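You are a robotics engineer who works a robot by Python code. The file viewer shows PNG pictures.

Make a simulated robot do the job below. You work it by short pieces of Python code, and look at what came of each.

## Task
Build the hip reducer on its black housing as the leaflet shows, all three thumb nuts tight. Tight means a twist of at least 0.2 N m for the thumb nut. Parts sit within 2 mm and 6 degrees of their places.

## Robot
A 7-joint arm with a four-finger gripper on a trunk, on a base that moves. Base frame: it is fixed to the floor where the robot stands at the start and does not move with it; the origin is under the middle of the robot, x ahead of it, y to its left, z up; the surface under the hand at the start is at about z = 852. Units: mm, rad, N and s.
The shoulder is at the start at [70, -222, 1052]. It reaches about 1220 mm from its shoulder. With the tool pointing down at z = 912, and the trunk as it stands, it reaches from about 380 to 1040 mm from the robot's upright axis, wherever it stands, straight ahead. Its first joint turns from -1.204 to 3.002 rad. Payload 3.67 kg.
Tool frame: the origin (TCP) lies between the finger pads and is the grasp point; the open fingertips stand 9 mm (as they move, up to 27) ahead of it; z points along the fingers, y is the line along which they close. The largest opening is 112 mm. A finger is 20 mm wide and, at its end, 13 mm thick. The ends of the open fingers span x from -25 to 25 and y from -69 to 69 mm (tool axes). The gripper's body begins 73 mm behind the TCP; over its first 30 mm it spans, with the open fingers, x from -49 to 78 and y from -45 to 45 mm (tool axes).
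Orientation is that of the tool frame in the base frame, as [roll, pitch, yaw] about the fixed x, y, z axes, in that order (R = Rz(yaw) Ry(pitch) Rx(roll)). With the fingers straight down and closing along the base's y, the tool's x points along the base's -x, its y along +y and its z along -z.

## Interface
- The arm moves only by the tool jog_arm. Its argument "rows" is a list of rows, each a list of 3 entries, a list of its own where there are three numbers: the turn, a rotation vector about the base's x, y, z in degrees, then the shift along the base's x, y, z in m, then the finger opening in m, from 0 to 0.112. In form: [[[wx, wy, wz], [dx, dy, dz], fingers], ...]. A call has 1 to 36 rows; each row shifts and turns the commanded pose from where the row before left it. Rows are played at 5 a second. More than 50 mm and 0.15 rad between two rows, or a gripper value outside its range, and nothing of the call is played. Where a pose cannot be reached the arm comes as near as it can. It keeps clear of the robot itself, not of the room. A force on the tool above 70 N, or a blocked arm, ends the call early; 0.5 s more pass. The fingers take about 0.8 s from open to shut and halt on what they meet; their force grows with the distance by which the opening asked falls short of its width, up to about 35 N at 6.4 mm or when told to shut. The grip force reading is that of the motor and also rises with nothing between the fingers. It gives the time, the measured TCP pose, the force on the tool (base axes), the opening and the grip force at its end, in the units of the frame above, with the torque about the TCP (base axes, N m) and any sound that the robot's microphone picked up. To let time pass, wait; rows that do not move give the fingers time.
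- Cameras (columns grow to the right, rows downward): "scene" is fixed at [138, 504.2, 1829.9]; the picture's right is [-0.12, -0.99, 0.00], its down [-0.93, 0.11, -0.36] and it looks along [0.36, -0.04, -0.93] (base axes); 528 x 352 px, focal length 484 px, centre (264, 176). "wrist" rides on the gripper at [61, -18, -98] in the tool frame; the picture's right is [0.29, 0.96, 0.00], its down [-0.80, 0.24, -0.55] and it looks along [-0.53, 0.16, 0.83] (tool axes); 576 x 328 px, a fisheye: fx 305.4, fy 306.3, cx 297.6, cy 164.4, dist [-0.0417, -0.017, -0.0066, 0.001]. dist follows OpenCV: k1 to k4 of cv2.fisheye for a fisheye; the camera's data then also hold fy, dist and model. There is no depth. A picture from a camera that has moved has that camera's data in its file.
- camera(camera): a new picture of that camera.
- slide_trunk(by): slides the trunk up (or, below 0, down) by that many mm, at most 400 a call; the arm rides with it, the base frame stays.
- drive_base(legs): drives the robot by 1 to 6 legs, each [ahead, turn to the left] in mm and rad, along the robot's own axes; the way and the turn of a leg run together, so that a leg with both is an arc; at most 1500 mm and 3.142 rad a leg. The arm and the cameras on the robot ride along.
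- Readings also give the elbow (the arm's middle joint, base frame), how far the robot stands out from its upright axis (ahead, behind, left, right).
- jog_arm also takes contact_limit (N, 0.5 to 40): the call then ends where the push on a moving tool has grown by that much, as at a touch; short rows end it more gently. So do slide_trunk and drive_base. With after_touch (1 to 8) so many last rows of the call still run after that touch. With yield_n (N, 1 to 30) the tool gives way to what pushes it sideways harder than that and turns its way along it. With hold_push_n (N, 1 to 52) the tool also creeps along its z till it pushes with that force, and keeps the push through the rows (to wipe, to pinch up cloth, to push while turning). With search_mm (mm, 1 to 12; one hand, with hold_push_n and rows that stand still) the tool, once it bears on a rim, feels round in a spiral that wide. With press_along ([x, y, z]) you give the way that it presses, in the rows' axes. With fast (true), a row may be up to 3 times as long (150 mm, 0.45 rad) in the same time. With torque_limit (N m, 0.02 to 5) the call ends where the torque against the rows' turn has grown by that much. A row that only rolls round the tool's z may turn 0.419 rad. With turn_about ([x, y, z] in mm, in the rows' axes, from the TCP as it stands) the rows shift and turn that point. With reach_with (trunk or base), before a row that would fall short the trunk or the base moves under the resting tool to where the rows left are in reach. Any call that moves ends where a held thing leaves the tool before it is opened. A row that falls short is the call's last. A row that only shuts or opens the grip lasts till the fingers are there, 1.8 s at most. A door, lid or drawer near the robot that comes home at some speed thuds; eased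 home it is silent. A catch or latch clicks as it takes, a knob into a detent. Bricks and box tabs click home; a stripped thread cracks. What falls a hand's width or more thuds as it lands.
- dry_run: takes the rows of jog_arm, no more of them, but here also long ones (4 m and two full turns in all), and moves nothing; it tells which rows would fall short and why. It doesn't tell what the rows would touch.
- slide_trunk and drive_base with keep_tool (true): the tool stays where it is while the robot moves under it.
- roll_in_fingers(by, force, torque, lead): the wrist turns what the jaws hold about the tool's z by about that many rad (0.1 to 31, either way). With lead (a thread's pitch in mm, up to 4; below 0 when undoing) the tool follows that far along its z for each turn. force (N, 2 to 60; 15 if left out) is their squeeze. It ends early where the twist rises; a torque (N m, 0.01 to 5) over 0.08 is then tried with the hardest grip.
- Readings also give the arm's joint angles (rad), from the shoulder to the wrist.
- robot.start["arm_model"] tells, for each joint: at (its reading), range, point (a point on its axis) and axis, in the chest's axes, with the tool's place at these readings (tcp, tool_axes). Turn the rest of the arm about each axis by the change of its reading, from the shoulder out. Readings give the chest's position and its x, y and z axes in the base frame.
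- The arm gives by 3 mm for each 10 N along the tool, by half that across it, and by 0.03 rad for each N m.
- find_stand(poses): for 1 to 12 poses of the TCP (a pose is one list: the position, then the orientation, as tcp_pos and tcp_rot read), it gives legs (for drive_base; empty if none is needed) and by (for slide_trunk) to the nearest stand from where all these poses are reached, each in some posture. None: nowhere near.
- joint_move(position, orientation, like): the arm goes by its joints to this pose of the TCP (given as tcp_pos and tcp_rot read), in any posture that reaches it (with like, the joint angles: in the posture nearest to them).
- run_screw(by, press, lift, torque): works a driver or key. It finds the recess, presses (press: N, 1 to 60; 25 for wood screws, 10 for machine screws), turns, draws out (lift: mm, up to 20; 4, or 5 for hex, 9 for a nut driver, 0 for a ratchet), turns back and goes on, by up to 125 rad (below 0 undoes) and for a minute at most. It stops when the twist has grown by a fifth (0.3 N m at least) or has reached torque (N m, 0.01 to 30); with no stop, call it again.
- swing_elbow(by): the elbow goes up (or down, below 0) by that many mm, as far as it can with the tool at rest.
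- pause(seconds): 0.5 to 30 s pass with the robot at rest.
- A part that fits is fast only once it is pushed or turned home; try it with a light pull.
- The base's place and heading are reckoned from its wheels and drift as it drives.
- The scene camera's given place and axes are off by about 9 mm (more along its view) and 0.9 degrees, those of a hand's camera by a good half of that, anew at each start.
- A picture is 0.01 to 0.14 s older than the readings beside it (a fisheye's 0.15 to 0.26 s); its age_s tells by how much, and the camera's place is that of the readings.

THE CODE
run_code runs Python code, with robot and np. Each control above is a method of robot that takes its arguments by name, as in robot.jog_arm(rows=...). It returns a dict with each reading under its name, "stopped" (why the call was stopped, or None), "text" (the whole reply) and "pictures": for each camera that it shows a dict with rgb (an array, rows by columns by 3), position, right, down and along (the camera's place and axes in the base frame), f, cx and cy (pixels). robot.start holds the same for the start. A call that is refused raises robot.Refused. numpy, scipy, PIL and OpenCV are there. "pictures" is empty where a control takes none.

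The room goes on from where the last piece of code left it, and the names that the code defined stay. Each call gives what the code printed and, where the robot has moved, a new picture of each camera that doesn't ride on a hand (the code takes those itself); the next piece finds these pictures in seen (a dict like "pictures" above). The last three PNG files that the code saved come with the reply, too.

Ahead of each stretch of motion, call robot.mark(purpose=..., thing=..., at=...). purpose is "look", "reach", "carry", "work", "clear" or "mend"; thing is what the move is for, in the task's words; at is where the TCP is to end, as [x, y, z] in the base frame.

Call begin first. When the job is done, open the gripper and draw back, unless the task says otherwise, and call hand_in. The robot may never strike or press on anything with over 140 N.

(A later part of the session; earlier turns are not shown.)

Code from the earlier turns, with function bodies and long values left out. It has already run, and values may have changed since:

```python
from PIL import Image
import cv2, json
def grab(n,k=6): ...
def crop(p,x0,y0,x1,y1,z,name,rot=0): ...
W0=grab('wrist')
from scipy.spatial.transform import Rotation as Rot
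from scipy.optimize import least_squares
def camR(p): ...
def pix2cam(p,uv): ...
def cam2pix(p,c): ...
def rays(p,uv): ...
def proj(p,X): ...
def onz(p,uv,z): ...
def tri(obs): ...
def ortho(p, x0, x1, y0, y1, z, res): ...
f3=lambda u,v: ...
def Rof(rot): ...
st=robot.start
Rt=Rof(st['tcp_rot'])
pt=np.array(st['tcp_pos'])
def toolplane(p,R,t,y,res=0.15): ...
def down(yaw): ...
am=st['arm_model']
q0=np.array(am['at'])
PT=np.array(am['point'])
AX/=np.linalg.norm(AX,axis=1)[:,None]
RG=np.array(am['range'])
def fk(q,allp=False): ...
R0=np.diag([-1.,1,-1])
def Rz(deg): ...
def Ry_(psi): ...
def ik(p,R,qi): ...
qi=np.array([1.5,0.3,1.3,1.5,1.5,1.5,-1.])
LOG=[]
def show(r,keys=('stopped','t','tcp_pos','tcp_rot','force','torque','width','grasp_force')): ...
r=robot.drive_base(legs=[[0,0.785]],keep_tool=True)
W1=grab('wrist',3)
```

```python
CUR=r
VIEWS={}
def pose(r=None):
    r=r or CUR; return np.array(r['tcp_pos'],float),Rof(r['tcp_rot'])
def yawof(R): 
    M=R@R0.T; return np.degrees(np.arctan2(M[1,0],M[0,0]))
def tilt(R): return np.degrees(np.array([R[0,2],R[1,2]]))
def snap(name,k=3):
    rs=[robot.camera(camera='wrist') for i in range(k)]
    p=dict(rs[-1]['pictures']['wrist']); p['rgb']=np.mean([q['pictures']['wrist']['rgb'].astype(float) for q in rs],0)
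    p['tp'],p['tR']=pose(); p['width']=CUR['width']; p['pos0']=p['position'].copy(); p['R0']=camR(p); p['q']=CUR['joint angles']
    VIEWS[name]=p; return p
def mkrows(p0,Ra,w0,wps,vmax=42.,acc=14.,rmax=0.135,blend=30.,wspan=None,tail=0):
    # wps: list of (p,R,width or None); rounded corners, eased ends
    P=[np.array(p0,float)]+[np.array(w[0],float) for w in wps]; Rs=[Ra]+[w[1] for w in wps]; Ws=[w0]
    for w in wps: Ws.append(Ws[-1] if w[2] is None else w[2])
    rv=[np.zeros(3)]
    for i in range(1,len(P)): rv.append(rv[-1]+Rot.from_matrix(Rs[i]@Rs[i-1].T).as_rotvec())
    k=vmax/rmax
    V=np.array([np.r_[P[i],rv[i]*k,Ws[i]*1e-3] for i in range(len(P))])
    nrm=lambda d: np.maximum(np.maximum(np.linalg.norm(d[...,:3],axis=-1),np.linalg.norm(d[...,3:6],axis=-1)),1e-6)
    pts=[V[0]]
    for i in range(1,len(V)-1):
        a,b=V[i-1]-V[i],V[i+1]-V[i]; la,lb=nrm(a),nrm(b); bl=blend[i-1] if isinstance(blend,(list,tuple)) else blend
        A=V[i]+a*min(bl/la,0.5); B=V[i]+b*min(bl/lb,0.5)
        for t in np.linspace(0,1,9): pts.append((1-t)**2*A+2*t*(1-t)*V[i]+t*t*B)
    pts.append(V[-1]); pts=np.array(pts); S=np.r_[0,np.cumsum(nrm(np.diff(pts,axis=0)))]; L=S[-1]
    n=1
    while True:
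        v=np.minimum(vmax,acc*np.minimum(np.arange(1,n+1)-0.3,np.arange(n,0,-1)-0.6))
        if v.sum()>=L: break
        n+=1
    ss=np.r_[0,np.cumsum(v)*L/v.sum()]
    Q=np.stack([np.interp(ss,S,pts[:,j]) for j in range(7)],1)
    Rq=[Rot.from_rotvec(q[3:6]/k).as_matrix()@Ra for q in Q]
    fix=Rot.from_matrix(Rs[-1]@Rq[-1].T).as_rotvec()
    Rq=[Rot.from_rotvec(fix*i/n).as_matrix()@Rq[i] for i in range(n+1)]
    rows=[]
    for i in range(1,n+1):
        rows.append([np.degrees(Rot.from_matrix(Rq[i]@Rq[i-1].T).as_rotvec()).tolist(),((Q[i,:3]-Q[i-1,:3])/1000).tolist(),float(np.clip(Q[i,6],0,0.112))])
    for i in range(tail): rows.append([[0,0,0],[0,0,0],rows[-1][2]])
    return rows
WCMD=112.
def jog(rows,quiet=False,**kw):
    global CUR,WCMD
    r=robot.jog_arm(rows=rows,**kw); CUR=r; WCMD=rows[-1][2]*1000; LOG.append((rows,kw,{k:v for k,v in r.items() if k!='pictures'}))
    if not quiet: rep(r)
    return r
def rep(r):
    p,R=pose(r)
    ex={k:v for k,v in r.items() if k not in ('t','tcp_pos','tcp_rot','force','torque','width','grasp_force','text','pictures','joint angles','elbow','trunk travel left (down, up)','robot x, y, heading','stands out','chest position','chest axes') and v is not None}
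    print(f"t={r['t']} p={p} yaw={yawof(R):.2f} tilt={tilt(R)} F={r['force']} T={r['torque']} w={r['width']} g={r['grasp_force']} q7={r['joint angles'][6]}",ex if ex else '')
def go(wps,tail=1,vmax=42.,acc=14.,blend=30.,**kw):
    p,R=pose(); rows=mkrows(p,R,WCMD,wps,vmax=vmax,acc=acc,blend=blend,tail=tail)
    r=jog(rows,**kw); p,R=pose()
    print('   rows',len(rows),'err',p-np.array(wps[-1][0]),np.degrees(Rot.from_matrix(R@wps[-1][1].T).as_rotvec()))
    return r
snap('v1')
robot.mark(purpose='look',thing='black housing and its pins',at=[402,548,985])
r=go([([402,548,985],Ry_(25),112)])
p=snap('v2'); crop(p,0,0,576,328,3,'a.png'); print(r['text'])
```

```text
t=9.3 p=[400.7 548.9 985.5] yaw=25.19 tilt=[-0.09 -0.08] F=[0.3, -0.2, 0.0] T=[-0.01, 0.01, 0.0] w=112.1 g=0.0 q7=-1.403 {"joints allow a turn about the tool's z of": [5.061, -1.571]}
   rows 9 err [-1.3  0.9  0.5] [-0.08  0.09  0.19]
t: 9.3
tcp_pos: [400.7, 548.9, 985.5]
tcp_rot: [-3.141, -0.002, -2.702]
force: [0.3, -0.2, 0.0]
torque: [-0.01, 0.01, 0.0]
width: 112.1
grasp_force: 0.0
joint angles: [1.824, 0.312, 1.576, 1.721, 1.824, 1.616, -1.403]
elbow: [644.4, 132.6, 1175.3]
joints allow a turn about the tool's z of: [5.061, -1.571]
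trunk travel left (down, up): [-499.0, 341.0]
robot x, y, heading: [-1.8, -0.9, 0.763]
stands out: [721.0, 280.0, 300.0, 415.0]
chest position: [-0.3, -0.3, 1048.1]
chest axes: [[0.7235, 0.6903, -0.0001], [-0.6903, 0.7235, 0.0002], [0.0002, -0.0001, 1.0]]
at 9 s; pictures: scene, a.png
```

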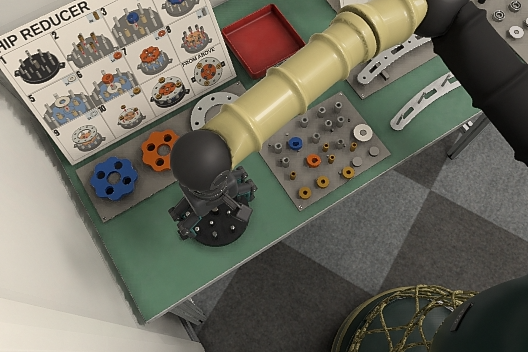

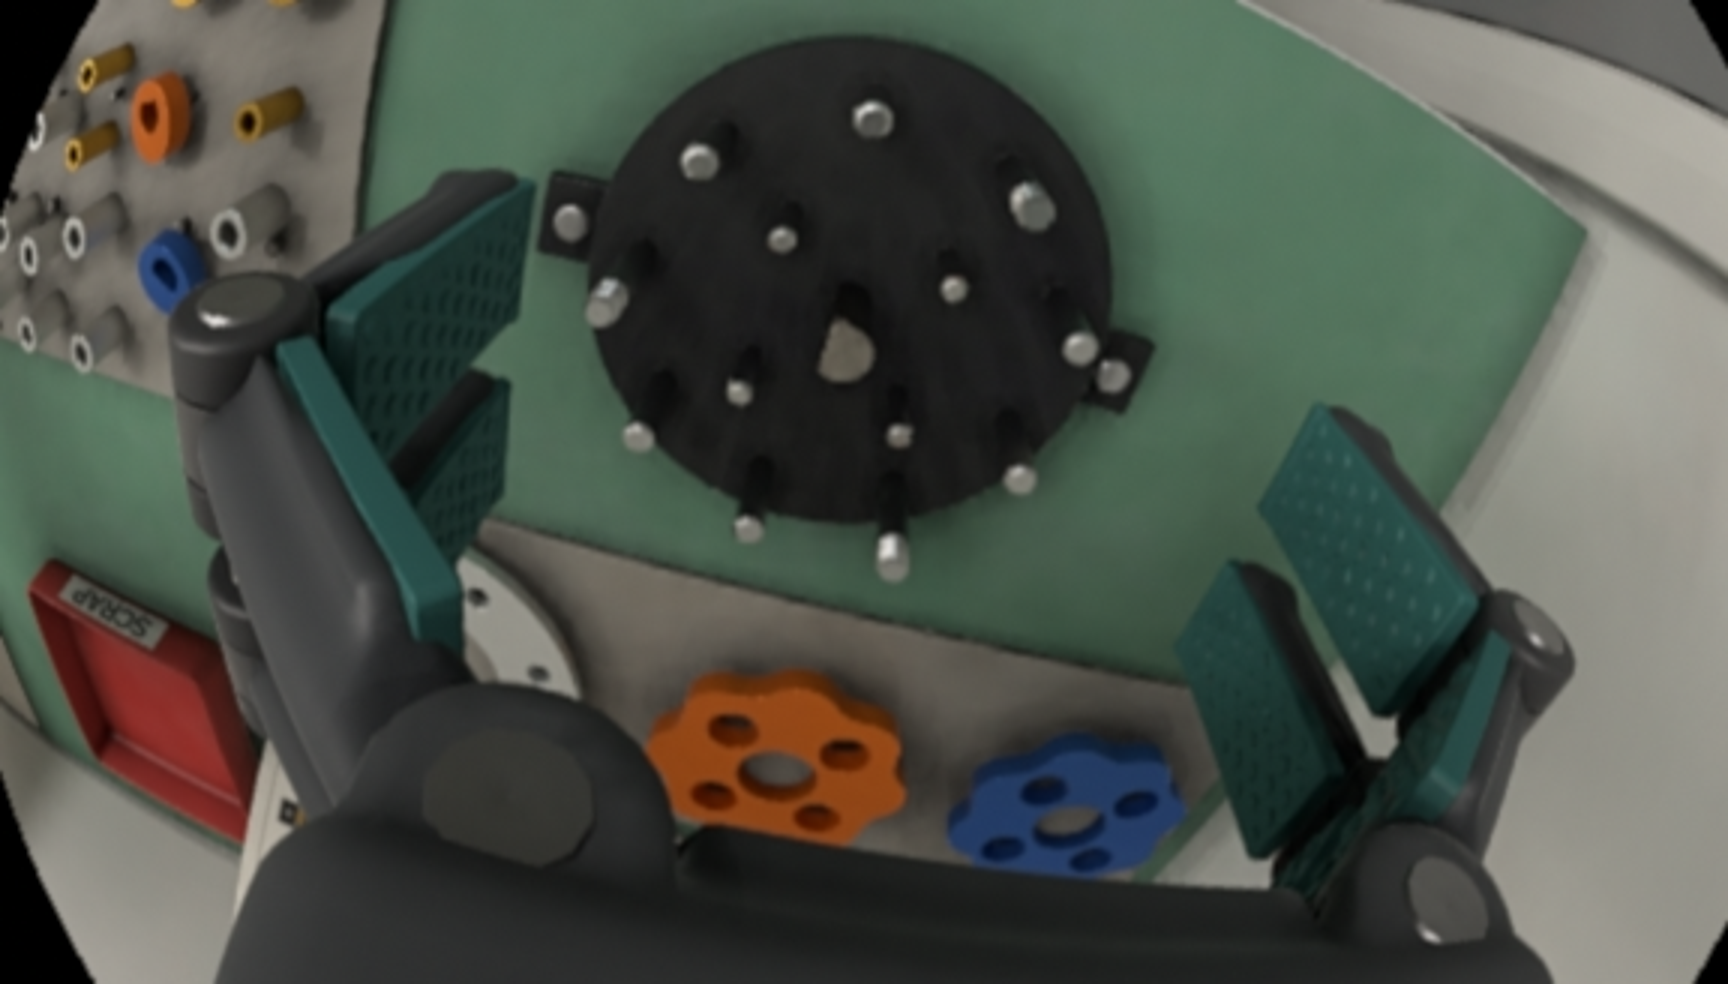

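```python
S1=grab('scene')
crop(S1,255,85,400,215,9,'b.png')
crop(S1,100,0,250,150,8,'c.png')
v1=VIEWS['v1'];v2=VIEWS['v2']
OBS={'v1':dict(sh=(1115,179),e1=(914,177),e2=(1258,148),o0=(978,197),o1=(1019,272),o2=(1100,305),o3=(1189,288),o4=(1237,214),o5=(1235,127),o6=(1180,63),o7=(1079,48),o8=(1001,102),i0=(1064,227),i1=(1161,218),i2=(1156,123),i3=(1055,130),b0=(667,186),n0=(650,81),n1=(550,107),n2=(432,119),r0=(677,264)),
'v2':dict(sh=(846,351),e1=(570,222),e2=(1113,376),o0=(602,309),o1=(638,437),o2=(748,529),o3=(893,564),o4=(1020,479),o5=(1080,348),o6=(1036,211),o7=(873,119),o8=(699,162),i0=(739,392),i1=(899,435),i2=(954,288),i3=(782,239),b0=(248,122),r0=(228,233))}
OBS={v:{k:np.array(f3(*u)) for k,u in d.items()} for v,d in OBS.items()}
X={}
for k in OBS['v2']:
    X[k],e=tri([(VIEWS[v],OBS[v][k]) for v in OBS]); print(k,X[k],e)
c=np.mean([X['o%d'%i] for i in range(9)],0); print(c)
for k in X: d=X[k]-c; print(k,round(np.hypot(*d[:2]),1),round(np.degrees(np.arctan2(d[1],d[0])),1))
```

```text
sh [428.85 557.67 884.5 ] [array([1. , 0.6]), array([-1.2, -1.6])]
e1 [461.37 483.14 848.83] [array([0.6, 0.8]), array([-0.3, -1.5])]
e2 [393.92 618.88 867.85] [array([ 1.2, -0.1]), array([-2. , -0.7])]
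o0 [451.14 505.21 897.68] [array([1.1, 1.1]), array([-0.9, -2.4])]
o1 [477.18 531.42 892.22] [array([1. , 0.7]), array([-1.1, -1.7])]
o2 [479.56 567.94 894.53] [array([1.2, 0.5]), array([-1.4, -1.5])]
o3 [456.92 596.94 905.87] [array([1.4, 0.3]), array([-1.9, -1.3])]
o4 [421.61 606.51 899.3 ] [array([1. , 0.1]), array([-1.6, -0.8])]
o5 [388.08 591.15 900.85] [array([1.1, 0.1]), array([-1.7, -0.9])]
o6 [373.2  564.78 889.85] [array([1. , 0.7]), array([-1.2, -1.8])]
o7 [382.88 526.64 879.22] [array([0.4, 0.8]), array([-0.1, -1.6])]
o8 [413.37 502.95 887.69] [array([0.5, 0.8]), array([-0.2, -1.6])]
i0 [455.79 545.35 881.86] [array([1. , 0.7]), array([-1.1, -1.7])]
i1 [437.49 581.95 885.42] [array([1.2, 0.4]), array([-1.5, -1.4])]
i2 [400.85 566.7  881.32] [array([1. , 0.6]), array([-1.2, -1.6])]
i3 [418.88 529.28 877.31] [array([0.9, 0.9]), array([-0.7, -2. ])]
b0 [484.28 382.22 873.43] [array([0.3, 0.6]), array([ 0., -1.])]
r0 [515.86 393.69 877.69] [array([0.3, 0.5]), array([-0.1, -0.8])]
[427.1  554.84 894.13]
sh 3.3 58.4
e1 79.5 -64.5
e2 72.1 117.4
o0 55.1 -64.2
o1 55.3 -25.1
o2 54.1 14.0
o3 51.6 54.7
o4 52.0 96.1
o5 53.3 137.1
o6 54.8 169.6
o7 52.4 -147.5
o8 53.7 -104.8
i0 30.2 -18.3
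i1 29.0 69.0
i2 28.8 155.7
i3 26.8 -107.8
b0 181.8 -71.7
r0 184.0 -61.2
at 9 s; pictures: b.png, c.png
```

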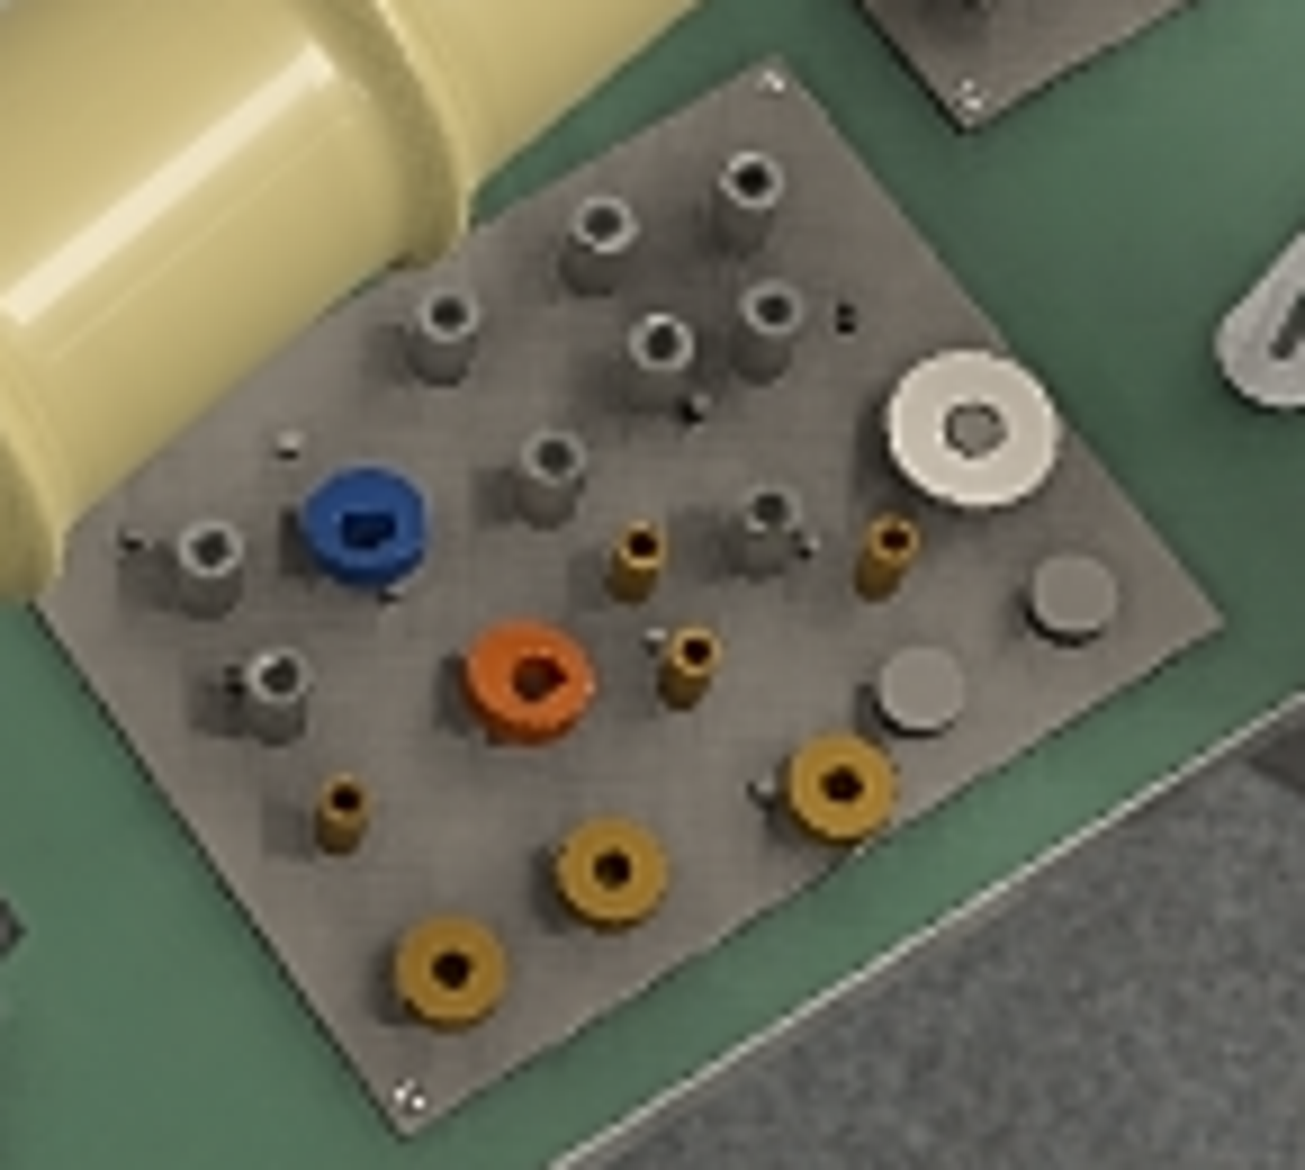

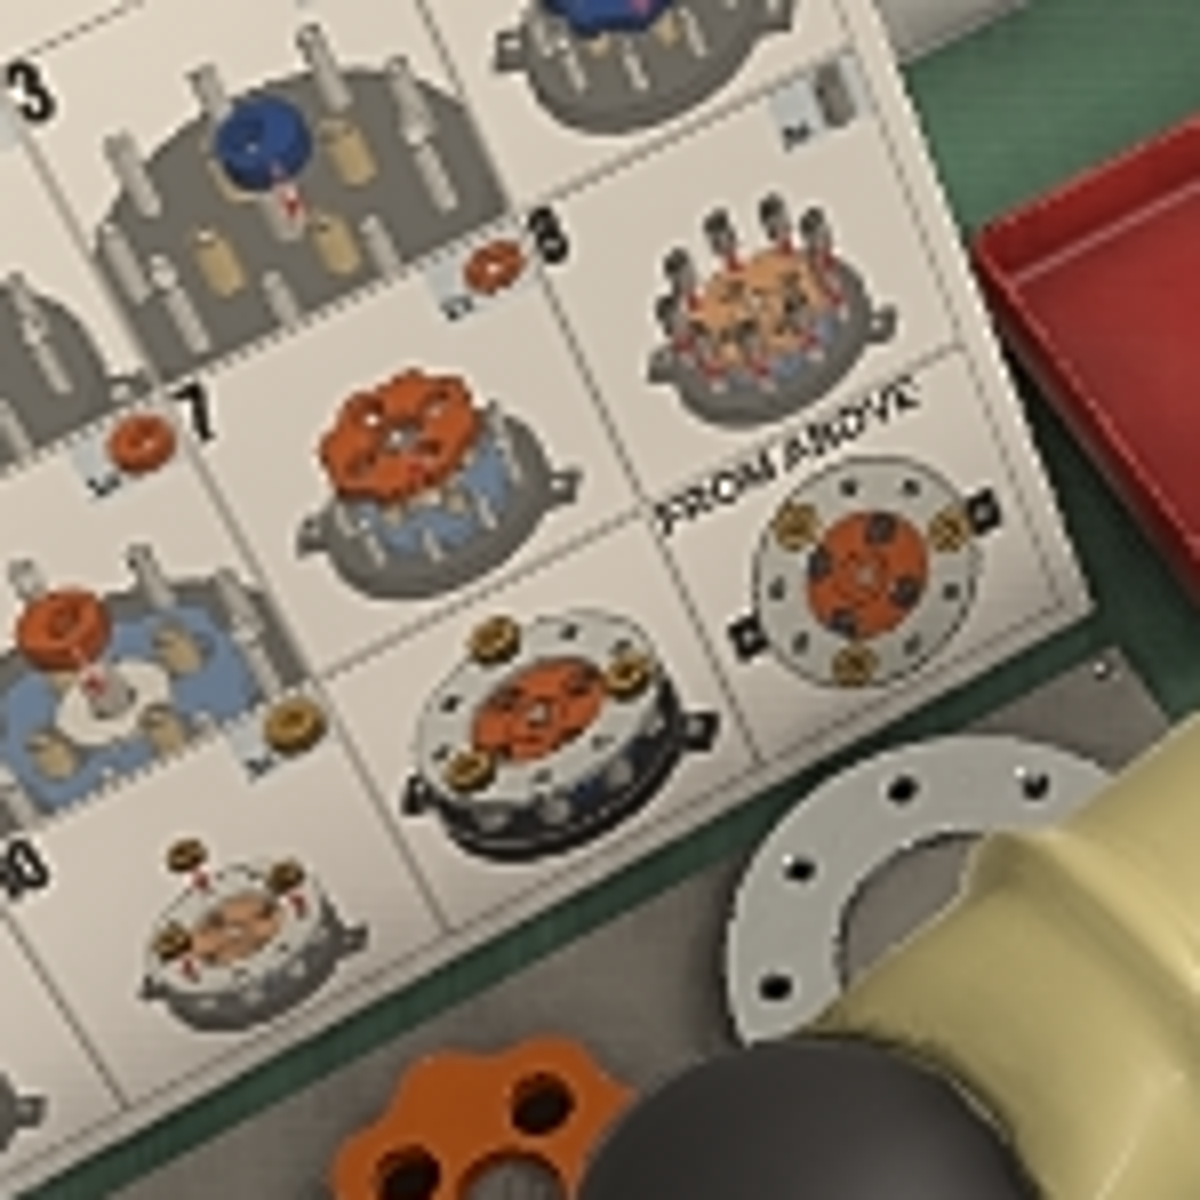

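```python
robot.mark(purpose='reach',thing='first brass bushing',at=[494,368,965])
r=go([([494,368,965],Ry_(115),112)])
p=snap('v3'); crop(p,0,0,576,328,3,'a.png')
print(p['tR'].T@(p['pos0']-p['tp']),np.degrees(Rot.from_matrix(p['tR'].T@p['R0']).as_rotvec()))
for v in ('v1','v2'):
    p=VIEWS[v]; print(p['tR'].T@(p['pos0']-p['tp']),np.degrees(Rot.from_matrix(p['tR'].T@p['R0']).as_rotvec()))
```

```text
t=12.8 p=[495.3 367.1 962.9] yaw=114.63 tilt=[-0.15  0.12] F=[0.3, -0.1, 1.0] T=[-0.02, 0.03, 0.04] w=112.1 g=0.1 q7=-3.009 {"joints allow a turn about the tool's z of": [6.109, 0.0]}
   rows 16 err [ 1.3 -0.9 -2.1] [ 0.12  0.15 -0.37]
[ 61.55 -18.14 -99.01] [-28.99 -21.27  71.07]
[ 62.07 -18.3  -97.29] [-28.95 -21.43  70.96]
[ 60.29 -17.88 -97.67] [-28.81 -21.52  71.15]
at 13 s; pictures: scene, a.png
```

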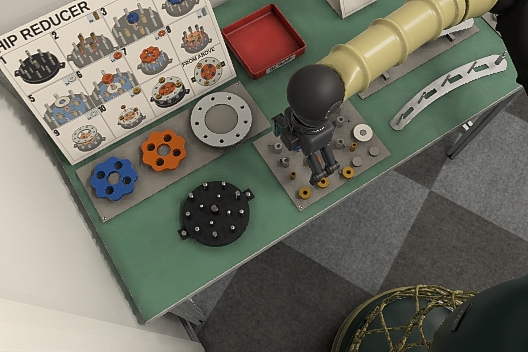

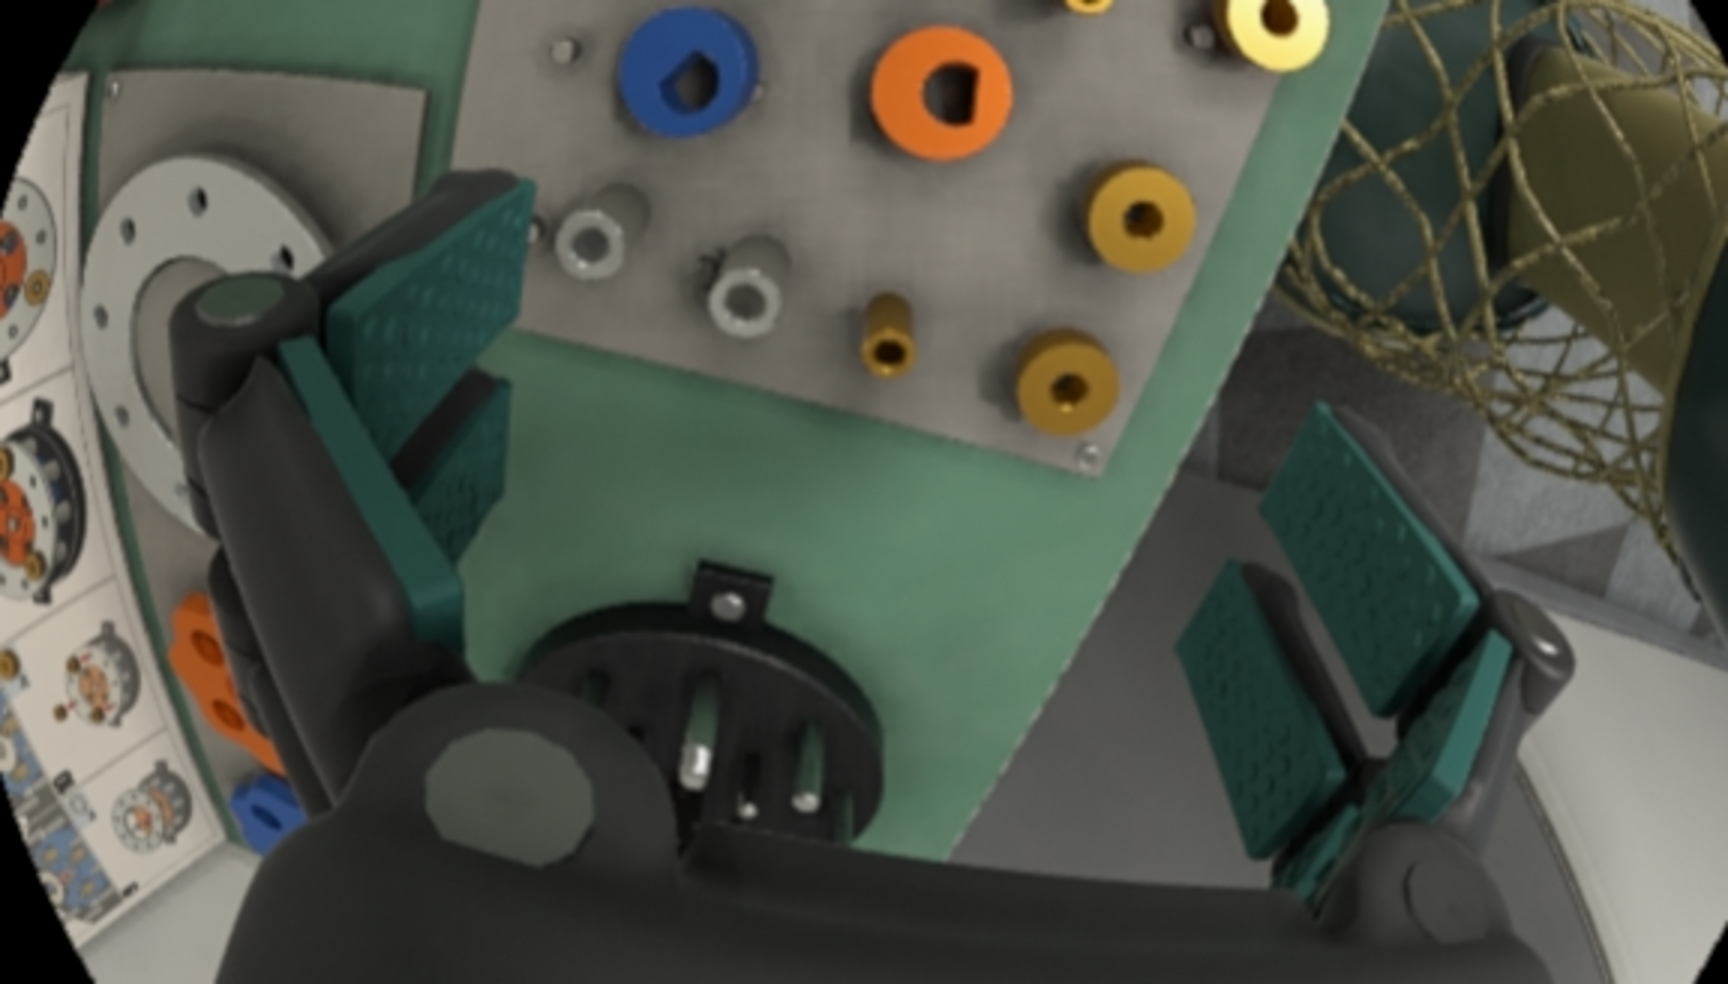

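```python
def addobs(v,**d):
    OBS.setdefault(v,{}).update({k:np.array(f3(*u)) for k,u in d.items()})
addobs('v3',b0=(888,353),r0=(744,301),r1=(590,244),n0=(1068,389),n1=(1143,218),n2=(1279,17),oc=(942,93),bc=(686,72),e1=(729,604),o0=(694,773),o8=(805,800),i3=(747,809),ts0=(1090,456),ts1=(113,90))
addobs('v1',r1=(686,342),oc=(557,220),bc=(607,324),ts0=(698,27),ts1=(756,631),od=(1162,507),r2=(535,412))
addobs('v2',oc=(153,118),bc=(165,272),od=(778,769),r2=(82,353))
CAL=np.zeros(6)
def campose(p,cal,src='cam'):
    if src=='cam': R=p['R0']; t=p['pos0']
    else: R=p['tR']@RC0; t=p['tp']+p['tR']@TC0
    Rt=R@RC0.T
    return t+Rt@cal[:3], Rt@Rot.from_rotvec(np.radians(cal[3:6])).as_matrix()@RC0
RC0=Rot.from_matrix([VIEWS[v]['tR'].T@VIEWS[v]['R0'] for v in VIEWS]+[Rt.T@camR(W0)]).mean().as_matrix()
TC0=np.mean([VIEWS[v]['tR'].T@(VIEWS[v]['pos0']-VIEWS[v]['tp']) for v in VIEWS]+[Rt.T@(W0['position']-pt)],0)
print(TC0)
def setpose(p,t,R): p['position']=t; p['right'],p['down'],p['along']=R[:,0],R[:,1],R[:,2]
def ba(src='cam',sp=0.5,sr=0.1,verbose=True):
    vs=list(OBS); ks=[k for k in sorted({k for v in vs for k in OBS[v]}) if sum(k in OBS[v] for v in vs)>1]
    X0=np.array([tri([(VIEWS[v],OBS[v][k]) for v in vs if k in OBS[v]])[0] for k in ks])
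    def f(x,full=False):
        cal=x[:6]; D=x[6:6+6*len(vs)].reshape(-1,6); P=x[6+6*len(vs):].reshape(-1,3); res=[]; out={}
        for j,v in enumerate(vs):
            t,R=campose(VIEWS[v],cal,src); t=t+D[j,:3]; R=Rot.from_rotvec(np.radians(D[j,3:])).as_matrix()@R
            idx=[i for i,k in enumerate(ks) if k in OBS[v]]
            e=cam2pix(VIEWS[v],(P[idx]-t)@R)-np.array([OBS[v][ks[i]] for i in idx]); res.append(e.ravel()/0.35); out[v]=(t,R,{ks[i]:e[n] for n,i in enumerate(idx)})
        if full: return out
        return np.r_[np.concatenate(res),cal[:3]/4,cal[3:]/0.6,(D[:,:3]/sp).ravel(),(D[:,3:]/sr).ravel()]
    r=least_squares(f,np.r_[np.zeros(6+6*len(vs)),X0.ravel()],loss='soft_l1',f_scale=2.)
    sd=np.sqrt(np.diag(np.linalg.inv(r.jac.T@r.jac)))
    out=f(r.x,True); P=dict(zip(ks,r.x[6+6*len(vs):].reshape(-1,3)))
    if verbose:
        print(src,'cost',round(r.cost,1),'cal',r.x[:6],'sd',sd[:6])
        for j,v in enumerate(vs): print(' ',v,r.x[6+6*j:12+6*j],{k:np.round(e,1).tolist() for k,e in out[v][2].items() if np.abs(e).max()>0.7})
    return r.x[:6],out,P
cal,out,P=ba('tcp')
cal,out,P=ba('cam')
for k in P: print(k,P[k])
```

```text
[ 61.33 -18.11 -97.91]
tcp cost 11.6 cal [ 0.07 -3.06  0.   -0.58  0.13 -0.23] sd [1.31 1.09 4.   0.17 0.2  0.39]
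  v1 [-0.12  0.22  0.21  0.04  0.01  0.05] {}
  v2 [ 0.19 -0.26 -0.16 -0.02 -0.01  0.  ] {}
  v3 [-0.07  0.03 -0.05  0.01  0.   -0.04] {}
cam cost 13.8 cal [-0.07 -2.14  0.03 -0.44  0.07  0.18] sd [1.32 1.09 4.   0.17 0.2  0.39]
  v1 [ 0.02  0.48  0.39  0.07 -0.01 -0.03] {'o0': [0.7, 0.3]}
  v2 [ 0.09 -0.62 -0.12 -0.04 -0.01  0.07] {}
  v3 [-0.11  0.1  -0.25  0.   -0.01 -0.04] {}
b0 [482.06 383.84 876.82]
bc [555.81 364.58 864.93]
e1 [458.59 483.29 856.23]
e2 [395.63 624.91 857.18]
i0 [455.05 544.62 884.72]
i1 [437.98 582.01 885.45]
i2 [400.51 565.44 885.62]
i3 [416.92 527.87 886.81]
n0 [440.65 365.46 868.06]
n1 [459.   323.41 867.99]
n2 [471.52 266.68 869.34]
o0 [449.15 504.79 903.25]
o1 [476.35 530.75 894.5 ]
o2 [479.8  567.61 895.04]
o3 [458.15 597.69 904.51]
o4 [423.25 608.61 895.44]
o5 [389.24 593.79 895.26]
o6 [373.03 562.   899.03]
o7 [381.89 524.52 893.11]
o8 [412.12 502.38 894.71]
oc [510.51 333.69 864.89]
od [581.41 650.44 866.23]
r0 [514.46 393.96 878.62]
r1 [549.34 404.55 878.45]
r2 [601.99 337.77 878.99]
sh [428.31 556.69 887.81]
ts0 [415.5  378.04 856.44]
ts1 [728.29 467.38 853.91]
at 13 s; pictures: none, as the robot has not moved
```

```python
FC={(25,-1):(527,182),(5,-1):(519,316),(-5,-1):(503,380),(-25,-1):(503,494),(25,1):(1318,405),(5,1):(1259,508),(-5,1):(1229,562),(-25,1):(1176,645)}
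def ff(x):
    t=TC0+x[:3]; R=Rot.from_rotvec(np.radians(x[3:6])).as_matrix()@RC0
    Pp=np.array([[k[0]-np.sign(k[0])*x[6]*(1 if abs(k[0])==25 else -1),k[1]*56.05,9] for k in FC])
    e=cam2pix(v2,(Pp-t)@R)-np.array([f3(*u) for u in FC.values()])
    return np.r_[e.ravel()/0.7,(x[3:6]-[-.5,.1,0])/[.17,.2,.39],x[6]/1]
rr=least_squares(ff,np.zeros(7)); print(rr.x,rr.fun*.7)
for v in out: setpose(VIEWS[v],*out[v][:2])
def patch(p,Xc,half=15,res=0.1,gain=1.,circ=()):
    im=ortho(p,Xc[0]-half,Xc[0]+half,Xc[1]-half,Xc[1]+half,Xc[2],res); im=np.clip(im.astype(float)*gain,0,255).astype(np.uint8)
    c=int(round(half/res*16))
    for r_ in circ: cv2.circle(im,(c,c),int(r_/res*16),(255,0,255),1,cv2.LINE_AA,4)
    cv2.drawMarker(im,(c//16,c//16),(0,255,0),cv2.MARKER_CROSS,12,1)
    return im
def grid(ims,nc,name):
    while len(ims)%nc: ims=ims+[ims[0]*0]
    Image.fromarray(np.vstack([np.hstack(ims[i:i+nc]) for i in range(0,len(ims),nc)])).save(name)
v3=VIEWS['v3']
grid([patch(v3,P['b0'],20,.1,1.3,(5.5,3.25)),patch(v3,P['r0'],20,.1,1.3,(8,4.25)),patch(v3,P['n0'],20,.1,1.3,(12.5,4)),patch(v3,P['oc'],20,.1,1,(15,)),patch(v3,P['bc'],20,.1,1.3,(15,)),patch(v2,P['sh'],20,.1,1.6,(6,)),patch(v2,P['i3'],20,.1,1.6,(3,)),patch(v2,P['o7'],20,.1,1.6,(4,))],4,'a.png')
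```

```text
[-0.33 -2.02 -1.19 -0.47 -0.03  0.13  0.42] [ 1.42 -0.29 -1.75 -0.37  1.42  1.31 -0.86 -0.27 -0.2  -0.77  0.33 -0.22 -0.22 -0.16 -0.29  0.97  0.11 -0.45  0.23  0.29]
at 13 s; pictures: a.png
```

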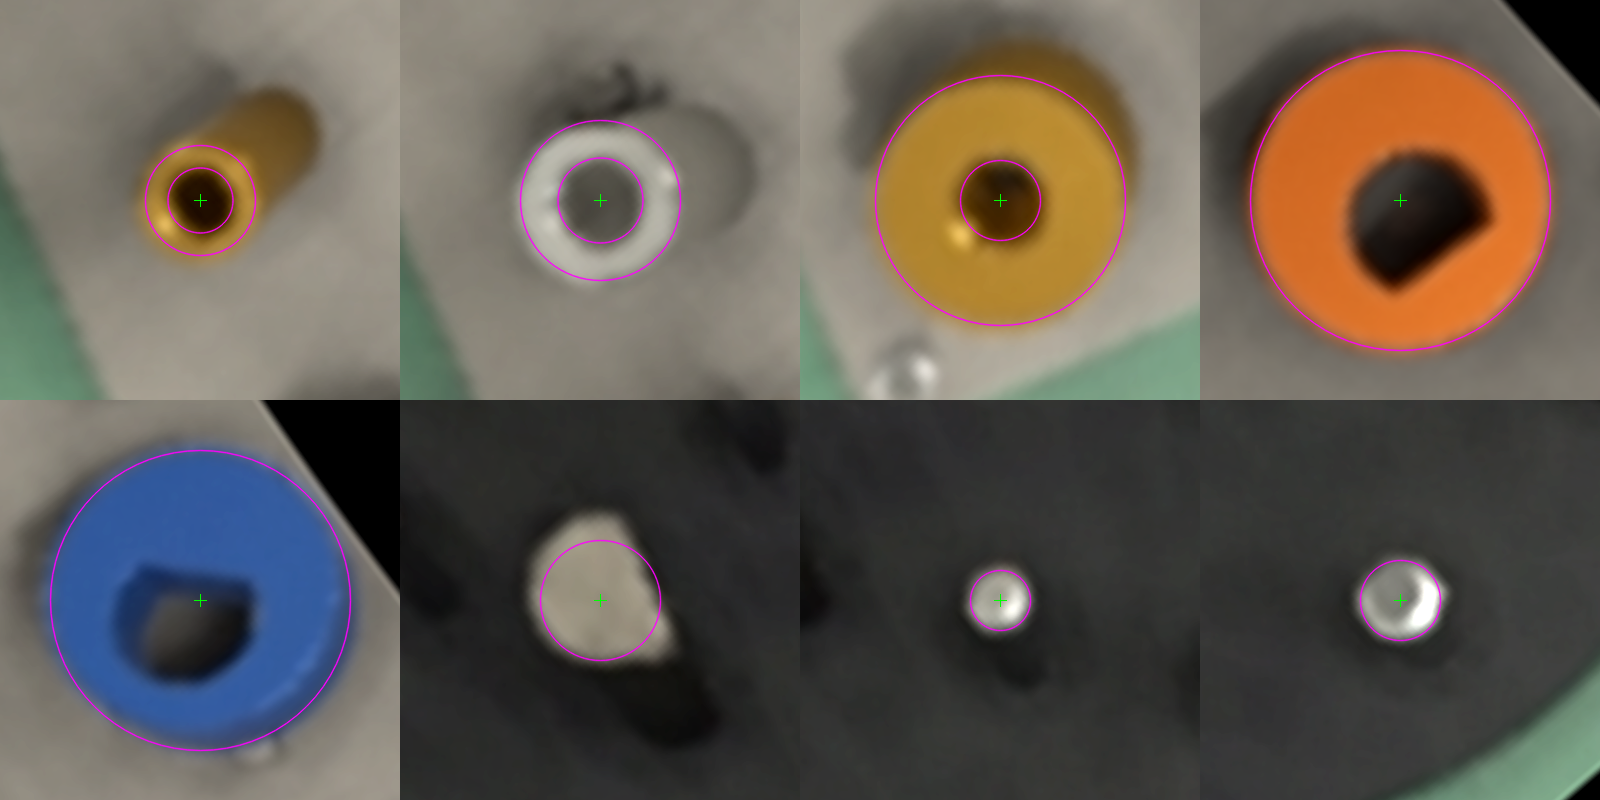

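```python
def hmodel(h):
    cx,cy,th,Ro,Ri,zo,zs,zi=h; d={}
    for i in range(9): a=np.radians(th+40*i); d['o%d'%i]=np.array([cx+Ro*np.cos(a),cy+Ro*np.sin(a),zs if i%3==0 else zo])
    for i in range(4): a=np.radians(th+45+90*i); d['i%d'%i]=np.array([cx+Ri*np.cos(a),cy+Ri*np.sin(a),zi])
    return d
rr=least_squares(lambda h:np.concatenate([(v-P[k])*[1,1,.3] for k,v in hmodel(h).items()]),[427,555,-65,54,29,895,903,886]); H=rr.x; print(H,np.abs(rr.fun).max())
HM=hmodel(H)
def Rtool(psi,til=0): return Ry_(psi)@Rot.from_euler('y',-til,degrees=True).as_matrix()
print(Rtool(0,20))
ZT=26.5
def fingerpts(w,zt=ZT):
    pts=[]
    for sx in (-1,1):
        for sy in (-1,1):
            for x in np.linspace(5,25,9):
                for y in np.linspace(0,13,6):
                    for z in (0,4,8,14,22,30):
                        if z==0 or x in (5,25) or y in (0,13): pts.append([sx*x,sy*(w/2+y),zt-z])
    return np.array(pts)
def clear(tcp,R,w,cyls,zt=ZT):
    Q=fingerpts(w,zt)@R.T+tcp; best=(1e9,None)
    for k,(c,r_) in cyls.items():
        dr=np.hypot(Q[:,0]-c[0],Q[:,1]-c[1])-r_; dz=Q[:,2]-c[2]
        d=np.where((dr>0)&(dz>0),np.hypot(dr,dz),np.maximum(dr,dz)).min()
        if d<best[0]: best=(round(d,1),k)
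    return best
cyl={k:(v+[0,0,1],4 if k[0]=='o' else 6) for k,v in HM.items()}; cyl['sh']=(np.array([H[0],H[1],889]),7)
for til in (0,15,25):
  print('tilt',til)
  for i in range(4):
    res=[]
    for psi in range(-120,116,10):
        R=Rtool(psi,til); tcp=np.r_[HM['i%d'%i][:2],881]-R@[18,0,ZT]
        res.append(f"{psi}:{clear(tcp,R,17,{k:v for k,v in cyl.items() if k!='i%d'%i})[0]:.0f}")
    print(' ',i,' '.join(res))
```

```text
[427.19 554.77 -66.2   54.27  29.12 894.68 902.26 885.65] 1.358897798418866
[[-0.94  0.    0.34]
 [ 0.    1.    0.  ]
 [-0.34  0.   -0.94]]
tilt 0
  0 -120:-3 -110:-3 -100:-2 -90:-4 -80:-3 -70:-3 -60:-3 -50:-3 -40:1 -30:4 -20:-1 -10:-3 0:-2 10:-3 20:-3 30:-3 40:-1 50:-0 60:-3 70:-4 80:-4 90:-6 100:-5 110:-3
  1 -120:-3 -110:1 -100:-4 -90:-6 -80:-6 -70:-6 -60:-2 -50:-5 -40:-5 -30:-3 -20:-2 -10:-2 0:-3 10:-3 20:-4 30:1 40:4 50:-1 60:-3 70:-3 80:-3 90:-3 100:-3 110:0
  2 -120:-0 -110:-2 -100:-4 -90:-6 -80:-5 -70:-3 -60:-6 -50:-7 -40:-6 -30:-3 -20:1 -10:-4 0:-6 10:-6 20:-6 30:-2 40:-5 50:-5 60:-3 70:-3 80:-3 90:-3 100:-1 110:1
  3 -120:-3 -110:0 -100:4 -90:-0 -80:-3 -70:-3 -60:-3 -50:-3 -40:-3 -30:-2 -20:-3 -10:-4 0:-6 10:-5 20:-3 30:-6 40:-7 50:-6 60:-3 70:1 80:-4 90:-6 100:-6 110:-6
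tilt 15
  0 -120:-3 -110:-4 -100:-2 -90:-3 -80:-3 -70:-3 -60:-3 -50:-3 -40:1 -30:4 -20:-1 -10:-3 0:-4 10:-4 20:-4 30:-3 40:-1 50:-1 60:-3 70:-3 80:-3 90:-1 100:-3 110:-2
  1 -120:-1 -110:1 -100:-1 -90:-2 -80:-2 -70:-2 -60:-2 -50:-3 -40:-4 -30:-2 -20:-2 -10:-3 0:-4 10:-4 20:-4 30:1 40:3 50:-1 60:-3 70:-3 80:-3 90:-4 100:-3 110:0
  2 -120:-3 -110:-2 -100:-2 -90:-3 -80:-3 -70:-2 -60:-2 -50:-2 -40:-2 -30:-1 -20:1 -10:-1 0:-2 10:-2 20:-2 30:-2 40:-3 50:-1 60:-2 70:-3 80:-3 90:-3 100:-1 110:1
  3 -120:-4 -110:0 -100:4 -90:-0 -80:-4 -70:-3 -60:-3 -50:-3 -40:-3 -30:-2 -20:-3 -10:-3 0:-3 10:-3 20:-2 30:-2 40:-2 50:-2 60:-1 70:1 80:-1 90:-2 100:-2 110:-2
tilt 25
  0 -120:-3 -110:-4 -100:-2 -90:-2 -80:-3 -70:-3 -60:-3 -50:-3 -40:1 -30:4 -20:-1 -10:-3 0:-3 10:-2 20:-1 30:-3 40:-1 50:-1 60:-1 70:-1 80:-2 90:-3 100:-2 110:0
  1 -120:2 -110:2 -100:0 -90:-3 -80:-1 -70:0 -60:-0 -50:-2 -40:-1 -30:-0 -20:-1 -10:-2 0:-3 10:-3 20:-4 30:1 40:3 50:-1 60:-3 70:-3 80:-3 90:-3 100:-2 110:0
  2 -120:-3 -110:-1 -100:0 -90:-1 -80:-2 -70:0 -60:0 -50:-2 -40:-2 -30:1 -20:2 -10:2 0:2 10:2 20:2 30:-0 40:-2 50:-1 60:-2 70:-3 80:-2 90:-2 100:-1 110:1
  3 -120:-3 -110:0 -100:4 -90:-0 -80:-3 -70:-3 -60:-3 -50:-3 -40:-3 -30:-2 -20:-3 -10:-3 0:-3 10:-2 20:-3 30:0 40:2 50:2 60:3 70:4 80:2 90:2 100:2 110:2
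at 13 s; pictures: none, as the robot has not moved
```

```python
f9=lambda u,v:(255+(u+.5)/9-.5,85+(v+.5)/9-.5)
SP=dict(b0=f9(346,799),b1=f9(695,650),b2=f9(643,544),b3=f9(896,539),r0=f9(280,676),r1=f9(211,548),r2=f9(449,313),r3=f9(554,457),r4=f9(603,223),r5=f9(661,342),r6=f9(771,508),r7=f9(773,308),r8=f9(752,179),
 n0=f9(451,968),n1=f9(612,869),n2=f9(842,785),oc=f9(530,678),bc=f9(365,522),wa=f9(973,428),ts0=f9(408,1096),p0=f9(920,688),p1=f9(1073,595))
f12=lambda u,v:(170+(u+.5)/12-.5,170+(v+.5)/12-.5)
SP.update(o0=f12(812,277),o1=f12(642,162),o2=f12(423,175),o3=f12(251,300),o4=f12(216,523),o5=f12(325,707),o6=f12(537,765),o7=f12(753,690),o8=f12(860,496),i0=f12(585,309),i1=f12(379,431),i2=f12(498,631),i3=f12(706,504),e1=f12(938,291),e2=f12(166,754),od=f3(491,450),ts1=(100+1103/8,668/8))
SC=dict(S1); ks=[k for k in SP if k in P]; Rs0=camR(S1); ts0=S1['position'].copy()
def fs(x):
    R=Rot.from_rotvec(np.radians(x[3:])).as_matrix()@Rs0
    return np.r_[((cam2pix(SC,(np.array([P[k] for k in ks])-ts0-x[:3])@R)-np.array([SP[k] for k in ks]))/.3).ravel(),x[:3]/12,x[3:]/1.2]
rr=least_squares(fs,np.zeros(6),loss='soft_l1'); print(rr.x,np.round(rr.fun[:-6]*.3,1))
setpose(SC,ts0+rr.x[:3],Rot.from_rotvec(np.radians(rr.x[3:])).as_matrix()@Rs0)
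ZP=dict(b=877,r=878.5,n=868.3,o=865,w=866,p=863)
TP={k:onz(SC,SP[k],865 if k=='bc' else ZP[k[0]])[0] for k in SP if k[0] in 'brnwp' or k=='oc'}
for k in TP: print(k,TP[k],P.get(k,''))
RAD=dict(b=6,r=8,n=13,o=16,w=21,p=10)
def traycyl(skip=()): return {k:(v,16 if k=='bc' else RAD[k[0]]) for k,v in TP.items() if k not in skip}
for i,gone in ((0,['b0']),(1,['b0','b1']),(2,['b0','b1','b2']),(3,['b0','b1','b2','b3'])):
    res=[]
    for psi in range(-180,116,10):
        R=Rtool(psi); tcp=np.r_[TP['b%d'%i][:2],868.5]-R@[17,0,ZT]
        res.append(f"{psi}:{clear(tcp,R,22,traycyl(gone))[0]:.0f}")
    print(' ',i,' '.join(res))
```

```text
[-0.55  1.71 -3.35 -0.35  0.89 -1.67] [-0.1  0.1 -0.1  0.   0.   0.1 -0.2  0.1  0.  -0.1  0.2 -0.  -0.2 -0.1 -0.2  0.1  0.3  0.3  0.6 -0.4  0.1 -0.3  0.1 -0.1  0.2 -0.3  0.2 -0.1  0.  -0.   0.2
  0.  -0.7  0.3 -0.1  0.2 -0.1 -0.  -0.3 -0.1 -0.5  0.2 -0.1  0.1  0.1 -0.   0.1 -0.   0.2 -0.1 -0.3  0.1  0.4 -0.1]
b0 [482.26 383.58 877.  ] [482.06 383.84 876.82]
b1 [507.11 295.4  877.  ] 
b2 [535.84 302.21 877.  ] 
b3 [528.16 242.09 877.  ] 
r0 [514.53 393.81 878.5 ] [514.46 393.96 878.62]
r1 [549.44 404.56 878.5 ] [549.34 404.55 878.45]
r2 [602.49 337.21 878.5 ] [601.99 337.77 878.99]
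r3 [560.8  319.22 878.5 ] 
r4 [621.14 295.38 878.5 ] 
r5 [587.17 287.71 878.5 ] 
r6 [539.91 270.37 878.5 ] 
r7 [592.18 258.89 878.5 ] 
r8 [627.7 256.7 878.5] 
n0 [440.45 365.57 868.3 ] [440.65 365.46 868.06]
n1 [458.88 323.83 868.3 ] [459.   323.41 867.99]
n2 [471.49 266.02 868.3 ] [471.52 266.68 869.34]
oc [510.53 333.22 865.  ] [510.51 333.69 864.89]
bc [556.57 365.13 865.  ] [555.81 364.58 864.93]
wa [558.9  214.01 866.  ] 
p0 [494.9  240.93 863.  ] 
p1 [513.12 199.07 863.  ] 
  0 -180:0 -170:0 -160:0 -150:0 -140:0 -130:0 -120:0 -110:0 -100:1 -90:1 -80:2 -70:2 -60:1 -50:-1 -40:-2 -30:-7 -20:-7 -10:-7 0:-7 10:-1 20:2 30:-4 40:-7 50:-7 60:-7 70:-5 80:-1 90:0 100:2 110:2
  1 -180:0 -170:0 -160:0 -150:0 -140:0 -130:0 -120:0 -110:0 -100:-1 -90:-1 -80:-4 -70:-7 -60:-7 -50:-6 -40:-2 -30:-5 -20:-7 -10:-8 0:-7 10:-2 20:2 30:-3 40:-5 50:-5 60:-4 70:-2 80:-3 90:-1 100:-0 110:-1
  2 -180:-0 -170:0 -160:-1 -150:-2 -140:-2 -130:-8 -120:-7 -110:-6 -100:-6 -90:-1 -80:-2 -70:-4 -60:-7 -50:-7 -40:-7 -30:-5 -20:-4 -10:-8 0:-7 10:-7 20:-4 30:-1 40:0 50:-5 60:-8 70:-7 80:-7 90:-3 100:-4 110:-3
  3 -180:-2 -170:0 -160:2 -150:2 -140:2 -130:2 -120:2 -110:2 -100:2 -90:2 -80:2 -70:2 -60:2 -50:-1 -40:-3 -30:-2 -20:-1 -10:-2 0:-4 10:-3 20:-6 30:-8 40:-8 50:-6 60:-1 70:2 80:-4 90:-7 100:-7 110:-7
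at 13 s; pictures: none, as the robot has not moved
```

```python
CAL=np.array([-0.2,-2.3,-1.0,-0.49,0.05,0.05])
def fixcam(p,cal=None):
    cal=CAL if cal is None else cal
    t1,R1=campose(p,cal,'cam'); t2,R2=campose(p,cal,'tcp')
    setpose(p,(t1+t2)/2,Rot.from_matrix([R1,R2]).mean().as_matrix()); return p
def camtool(cal=None):
    cal=CAL if cal is None else cal
    return TC0+cal[:3],Rot.from_rotvec(np.radians(cal[3:6])).as_matrix()@RC0
def toolpose(p):
    tc,Rc=camtool(); R=camR(p)@Rc.T; return p['position']-R@tc,R
def look(name,save='a.png'):
    p=fixcam(snap(name))
    if save: crop(p,0,0,576,328,3,save)
    return p
R=Rtool(105); tg=np.r_[P['b0'][:2],889]-R@[17,0,ZT]
robot.mark(purpose='reach',thing='first brass bushing',at=tg.tolist())
r=go([(tg,R,21)],acc=8,tail=2)
p=look('v4'); print(toolpose(p)[0],tg)
grid([patch(p,P['b0'],20,.1,1.3,(6,3.4)),patch(p,P['n0'],20,.1,1.3,(13,4)),patch(p,P['oc'],20,.1,1,(15.5,))],3,'b.png')
```

```text
t=14.5 p=[476.  399.8 916.9] yaw=105.40 tilt=[-0.05  0.28] F=[0.0, -0.9, 0.3] T=[0.05, 0.03, 0.03] w=21.1 g=0.0 q7=-2.815 {'mean force': [0.03, 0.09, -0.11], "joints allow a turn about the tool's z of": [6.283, -0.175]}
   rows 8 err [-1.66 -0.46  1.4 ] [0.28 0.05 0.4 ]
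[476.47 399.44 916.54] [477.66 400.26 915.5 ]
at 14 s; pictures: scene, a.png, b.png
```

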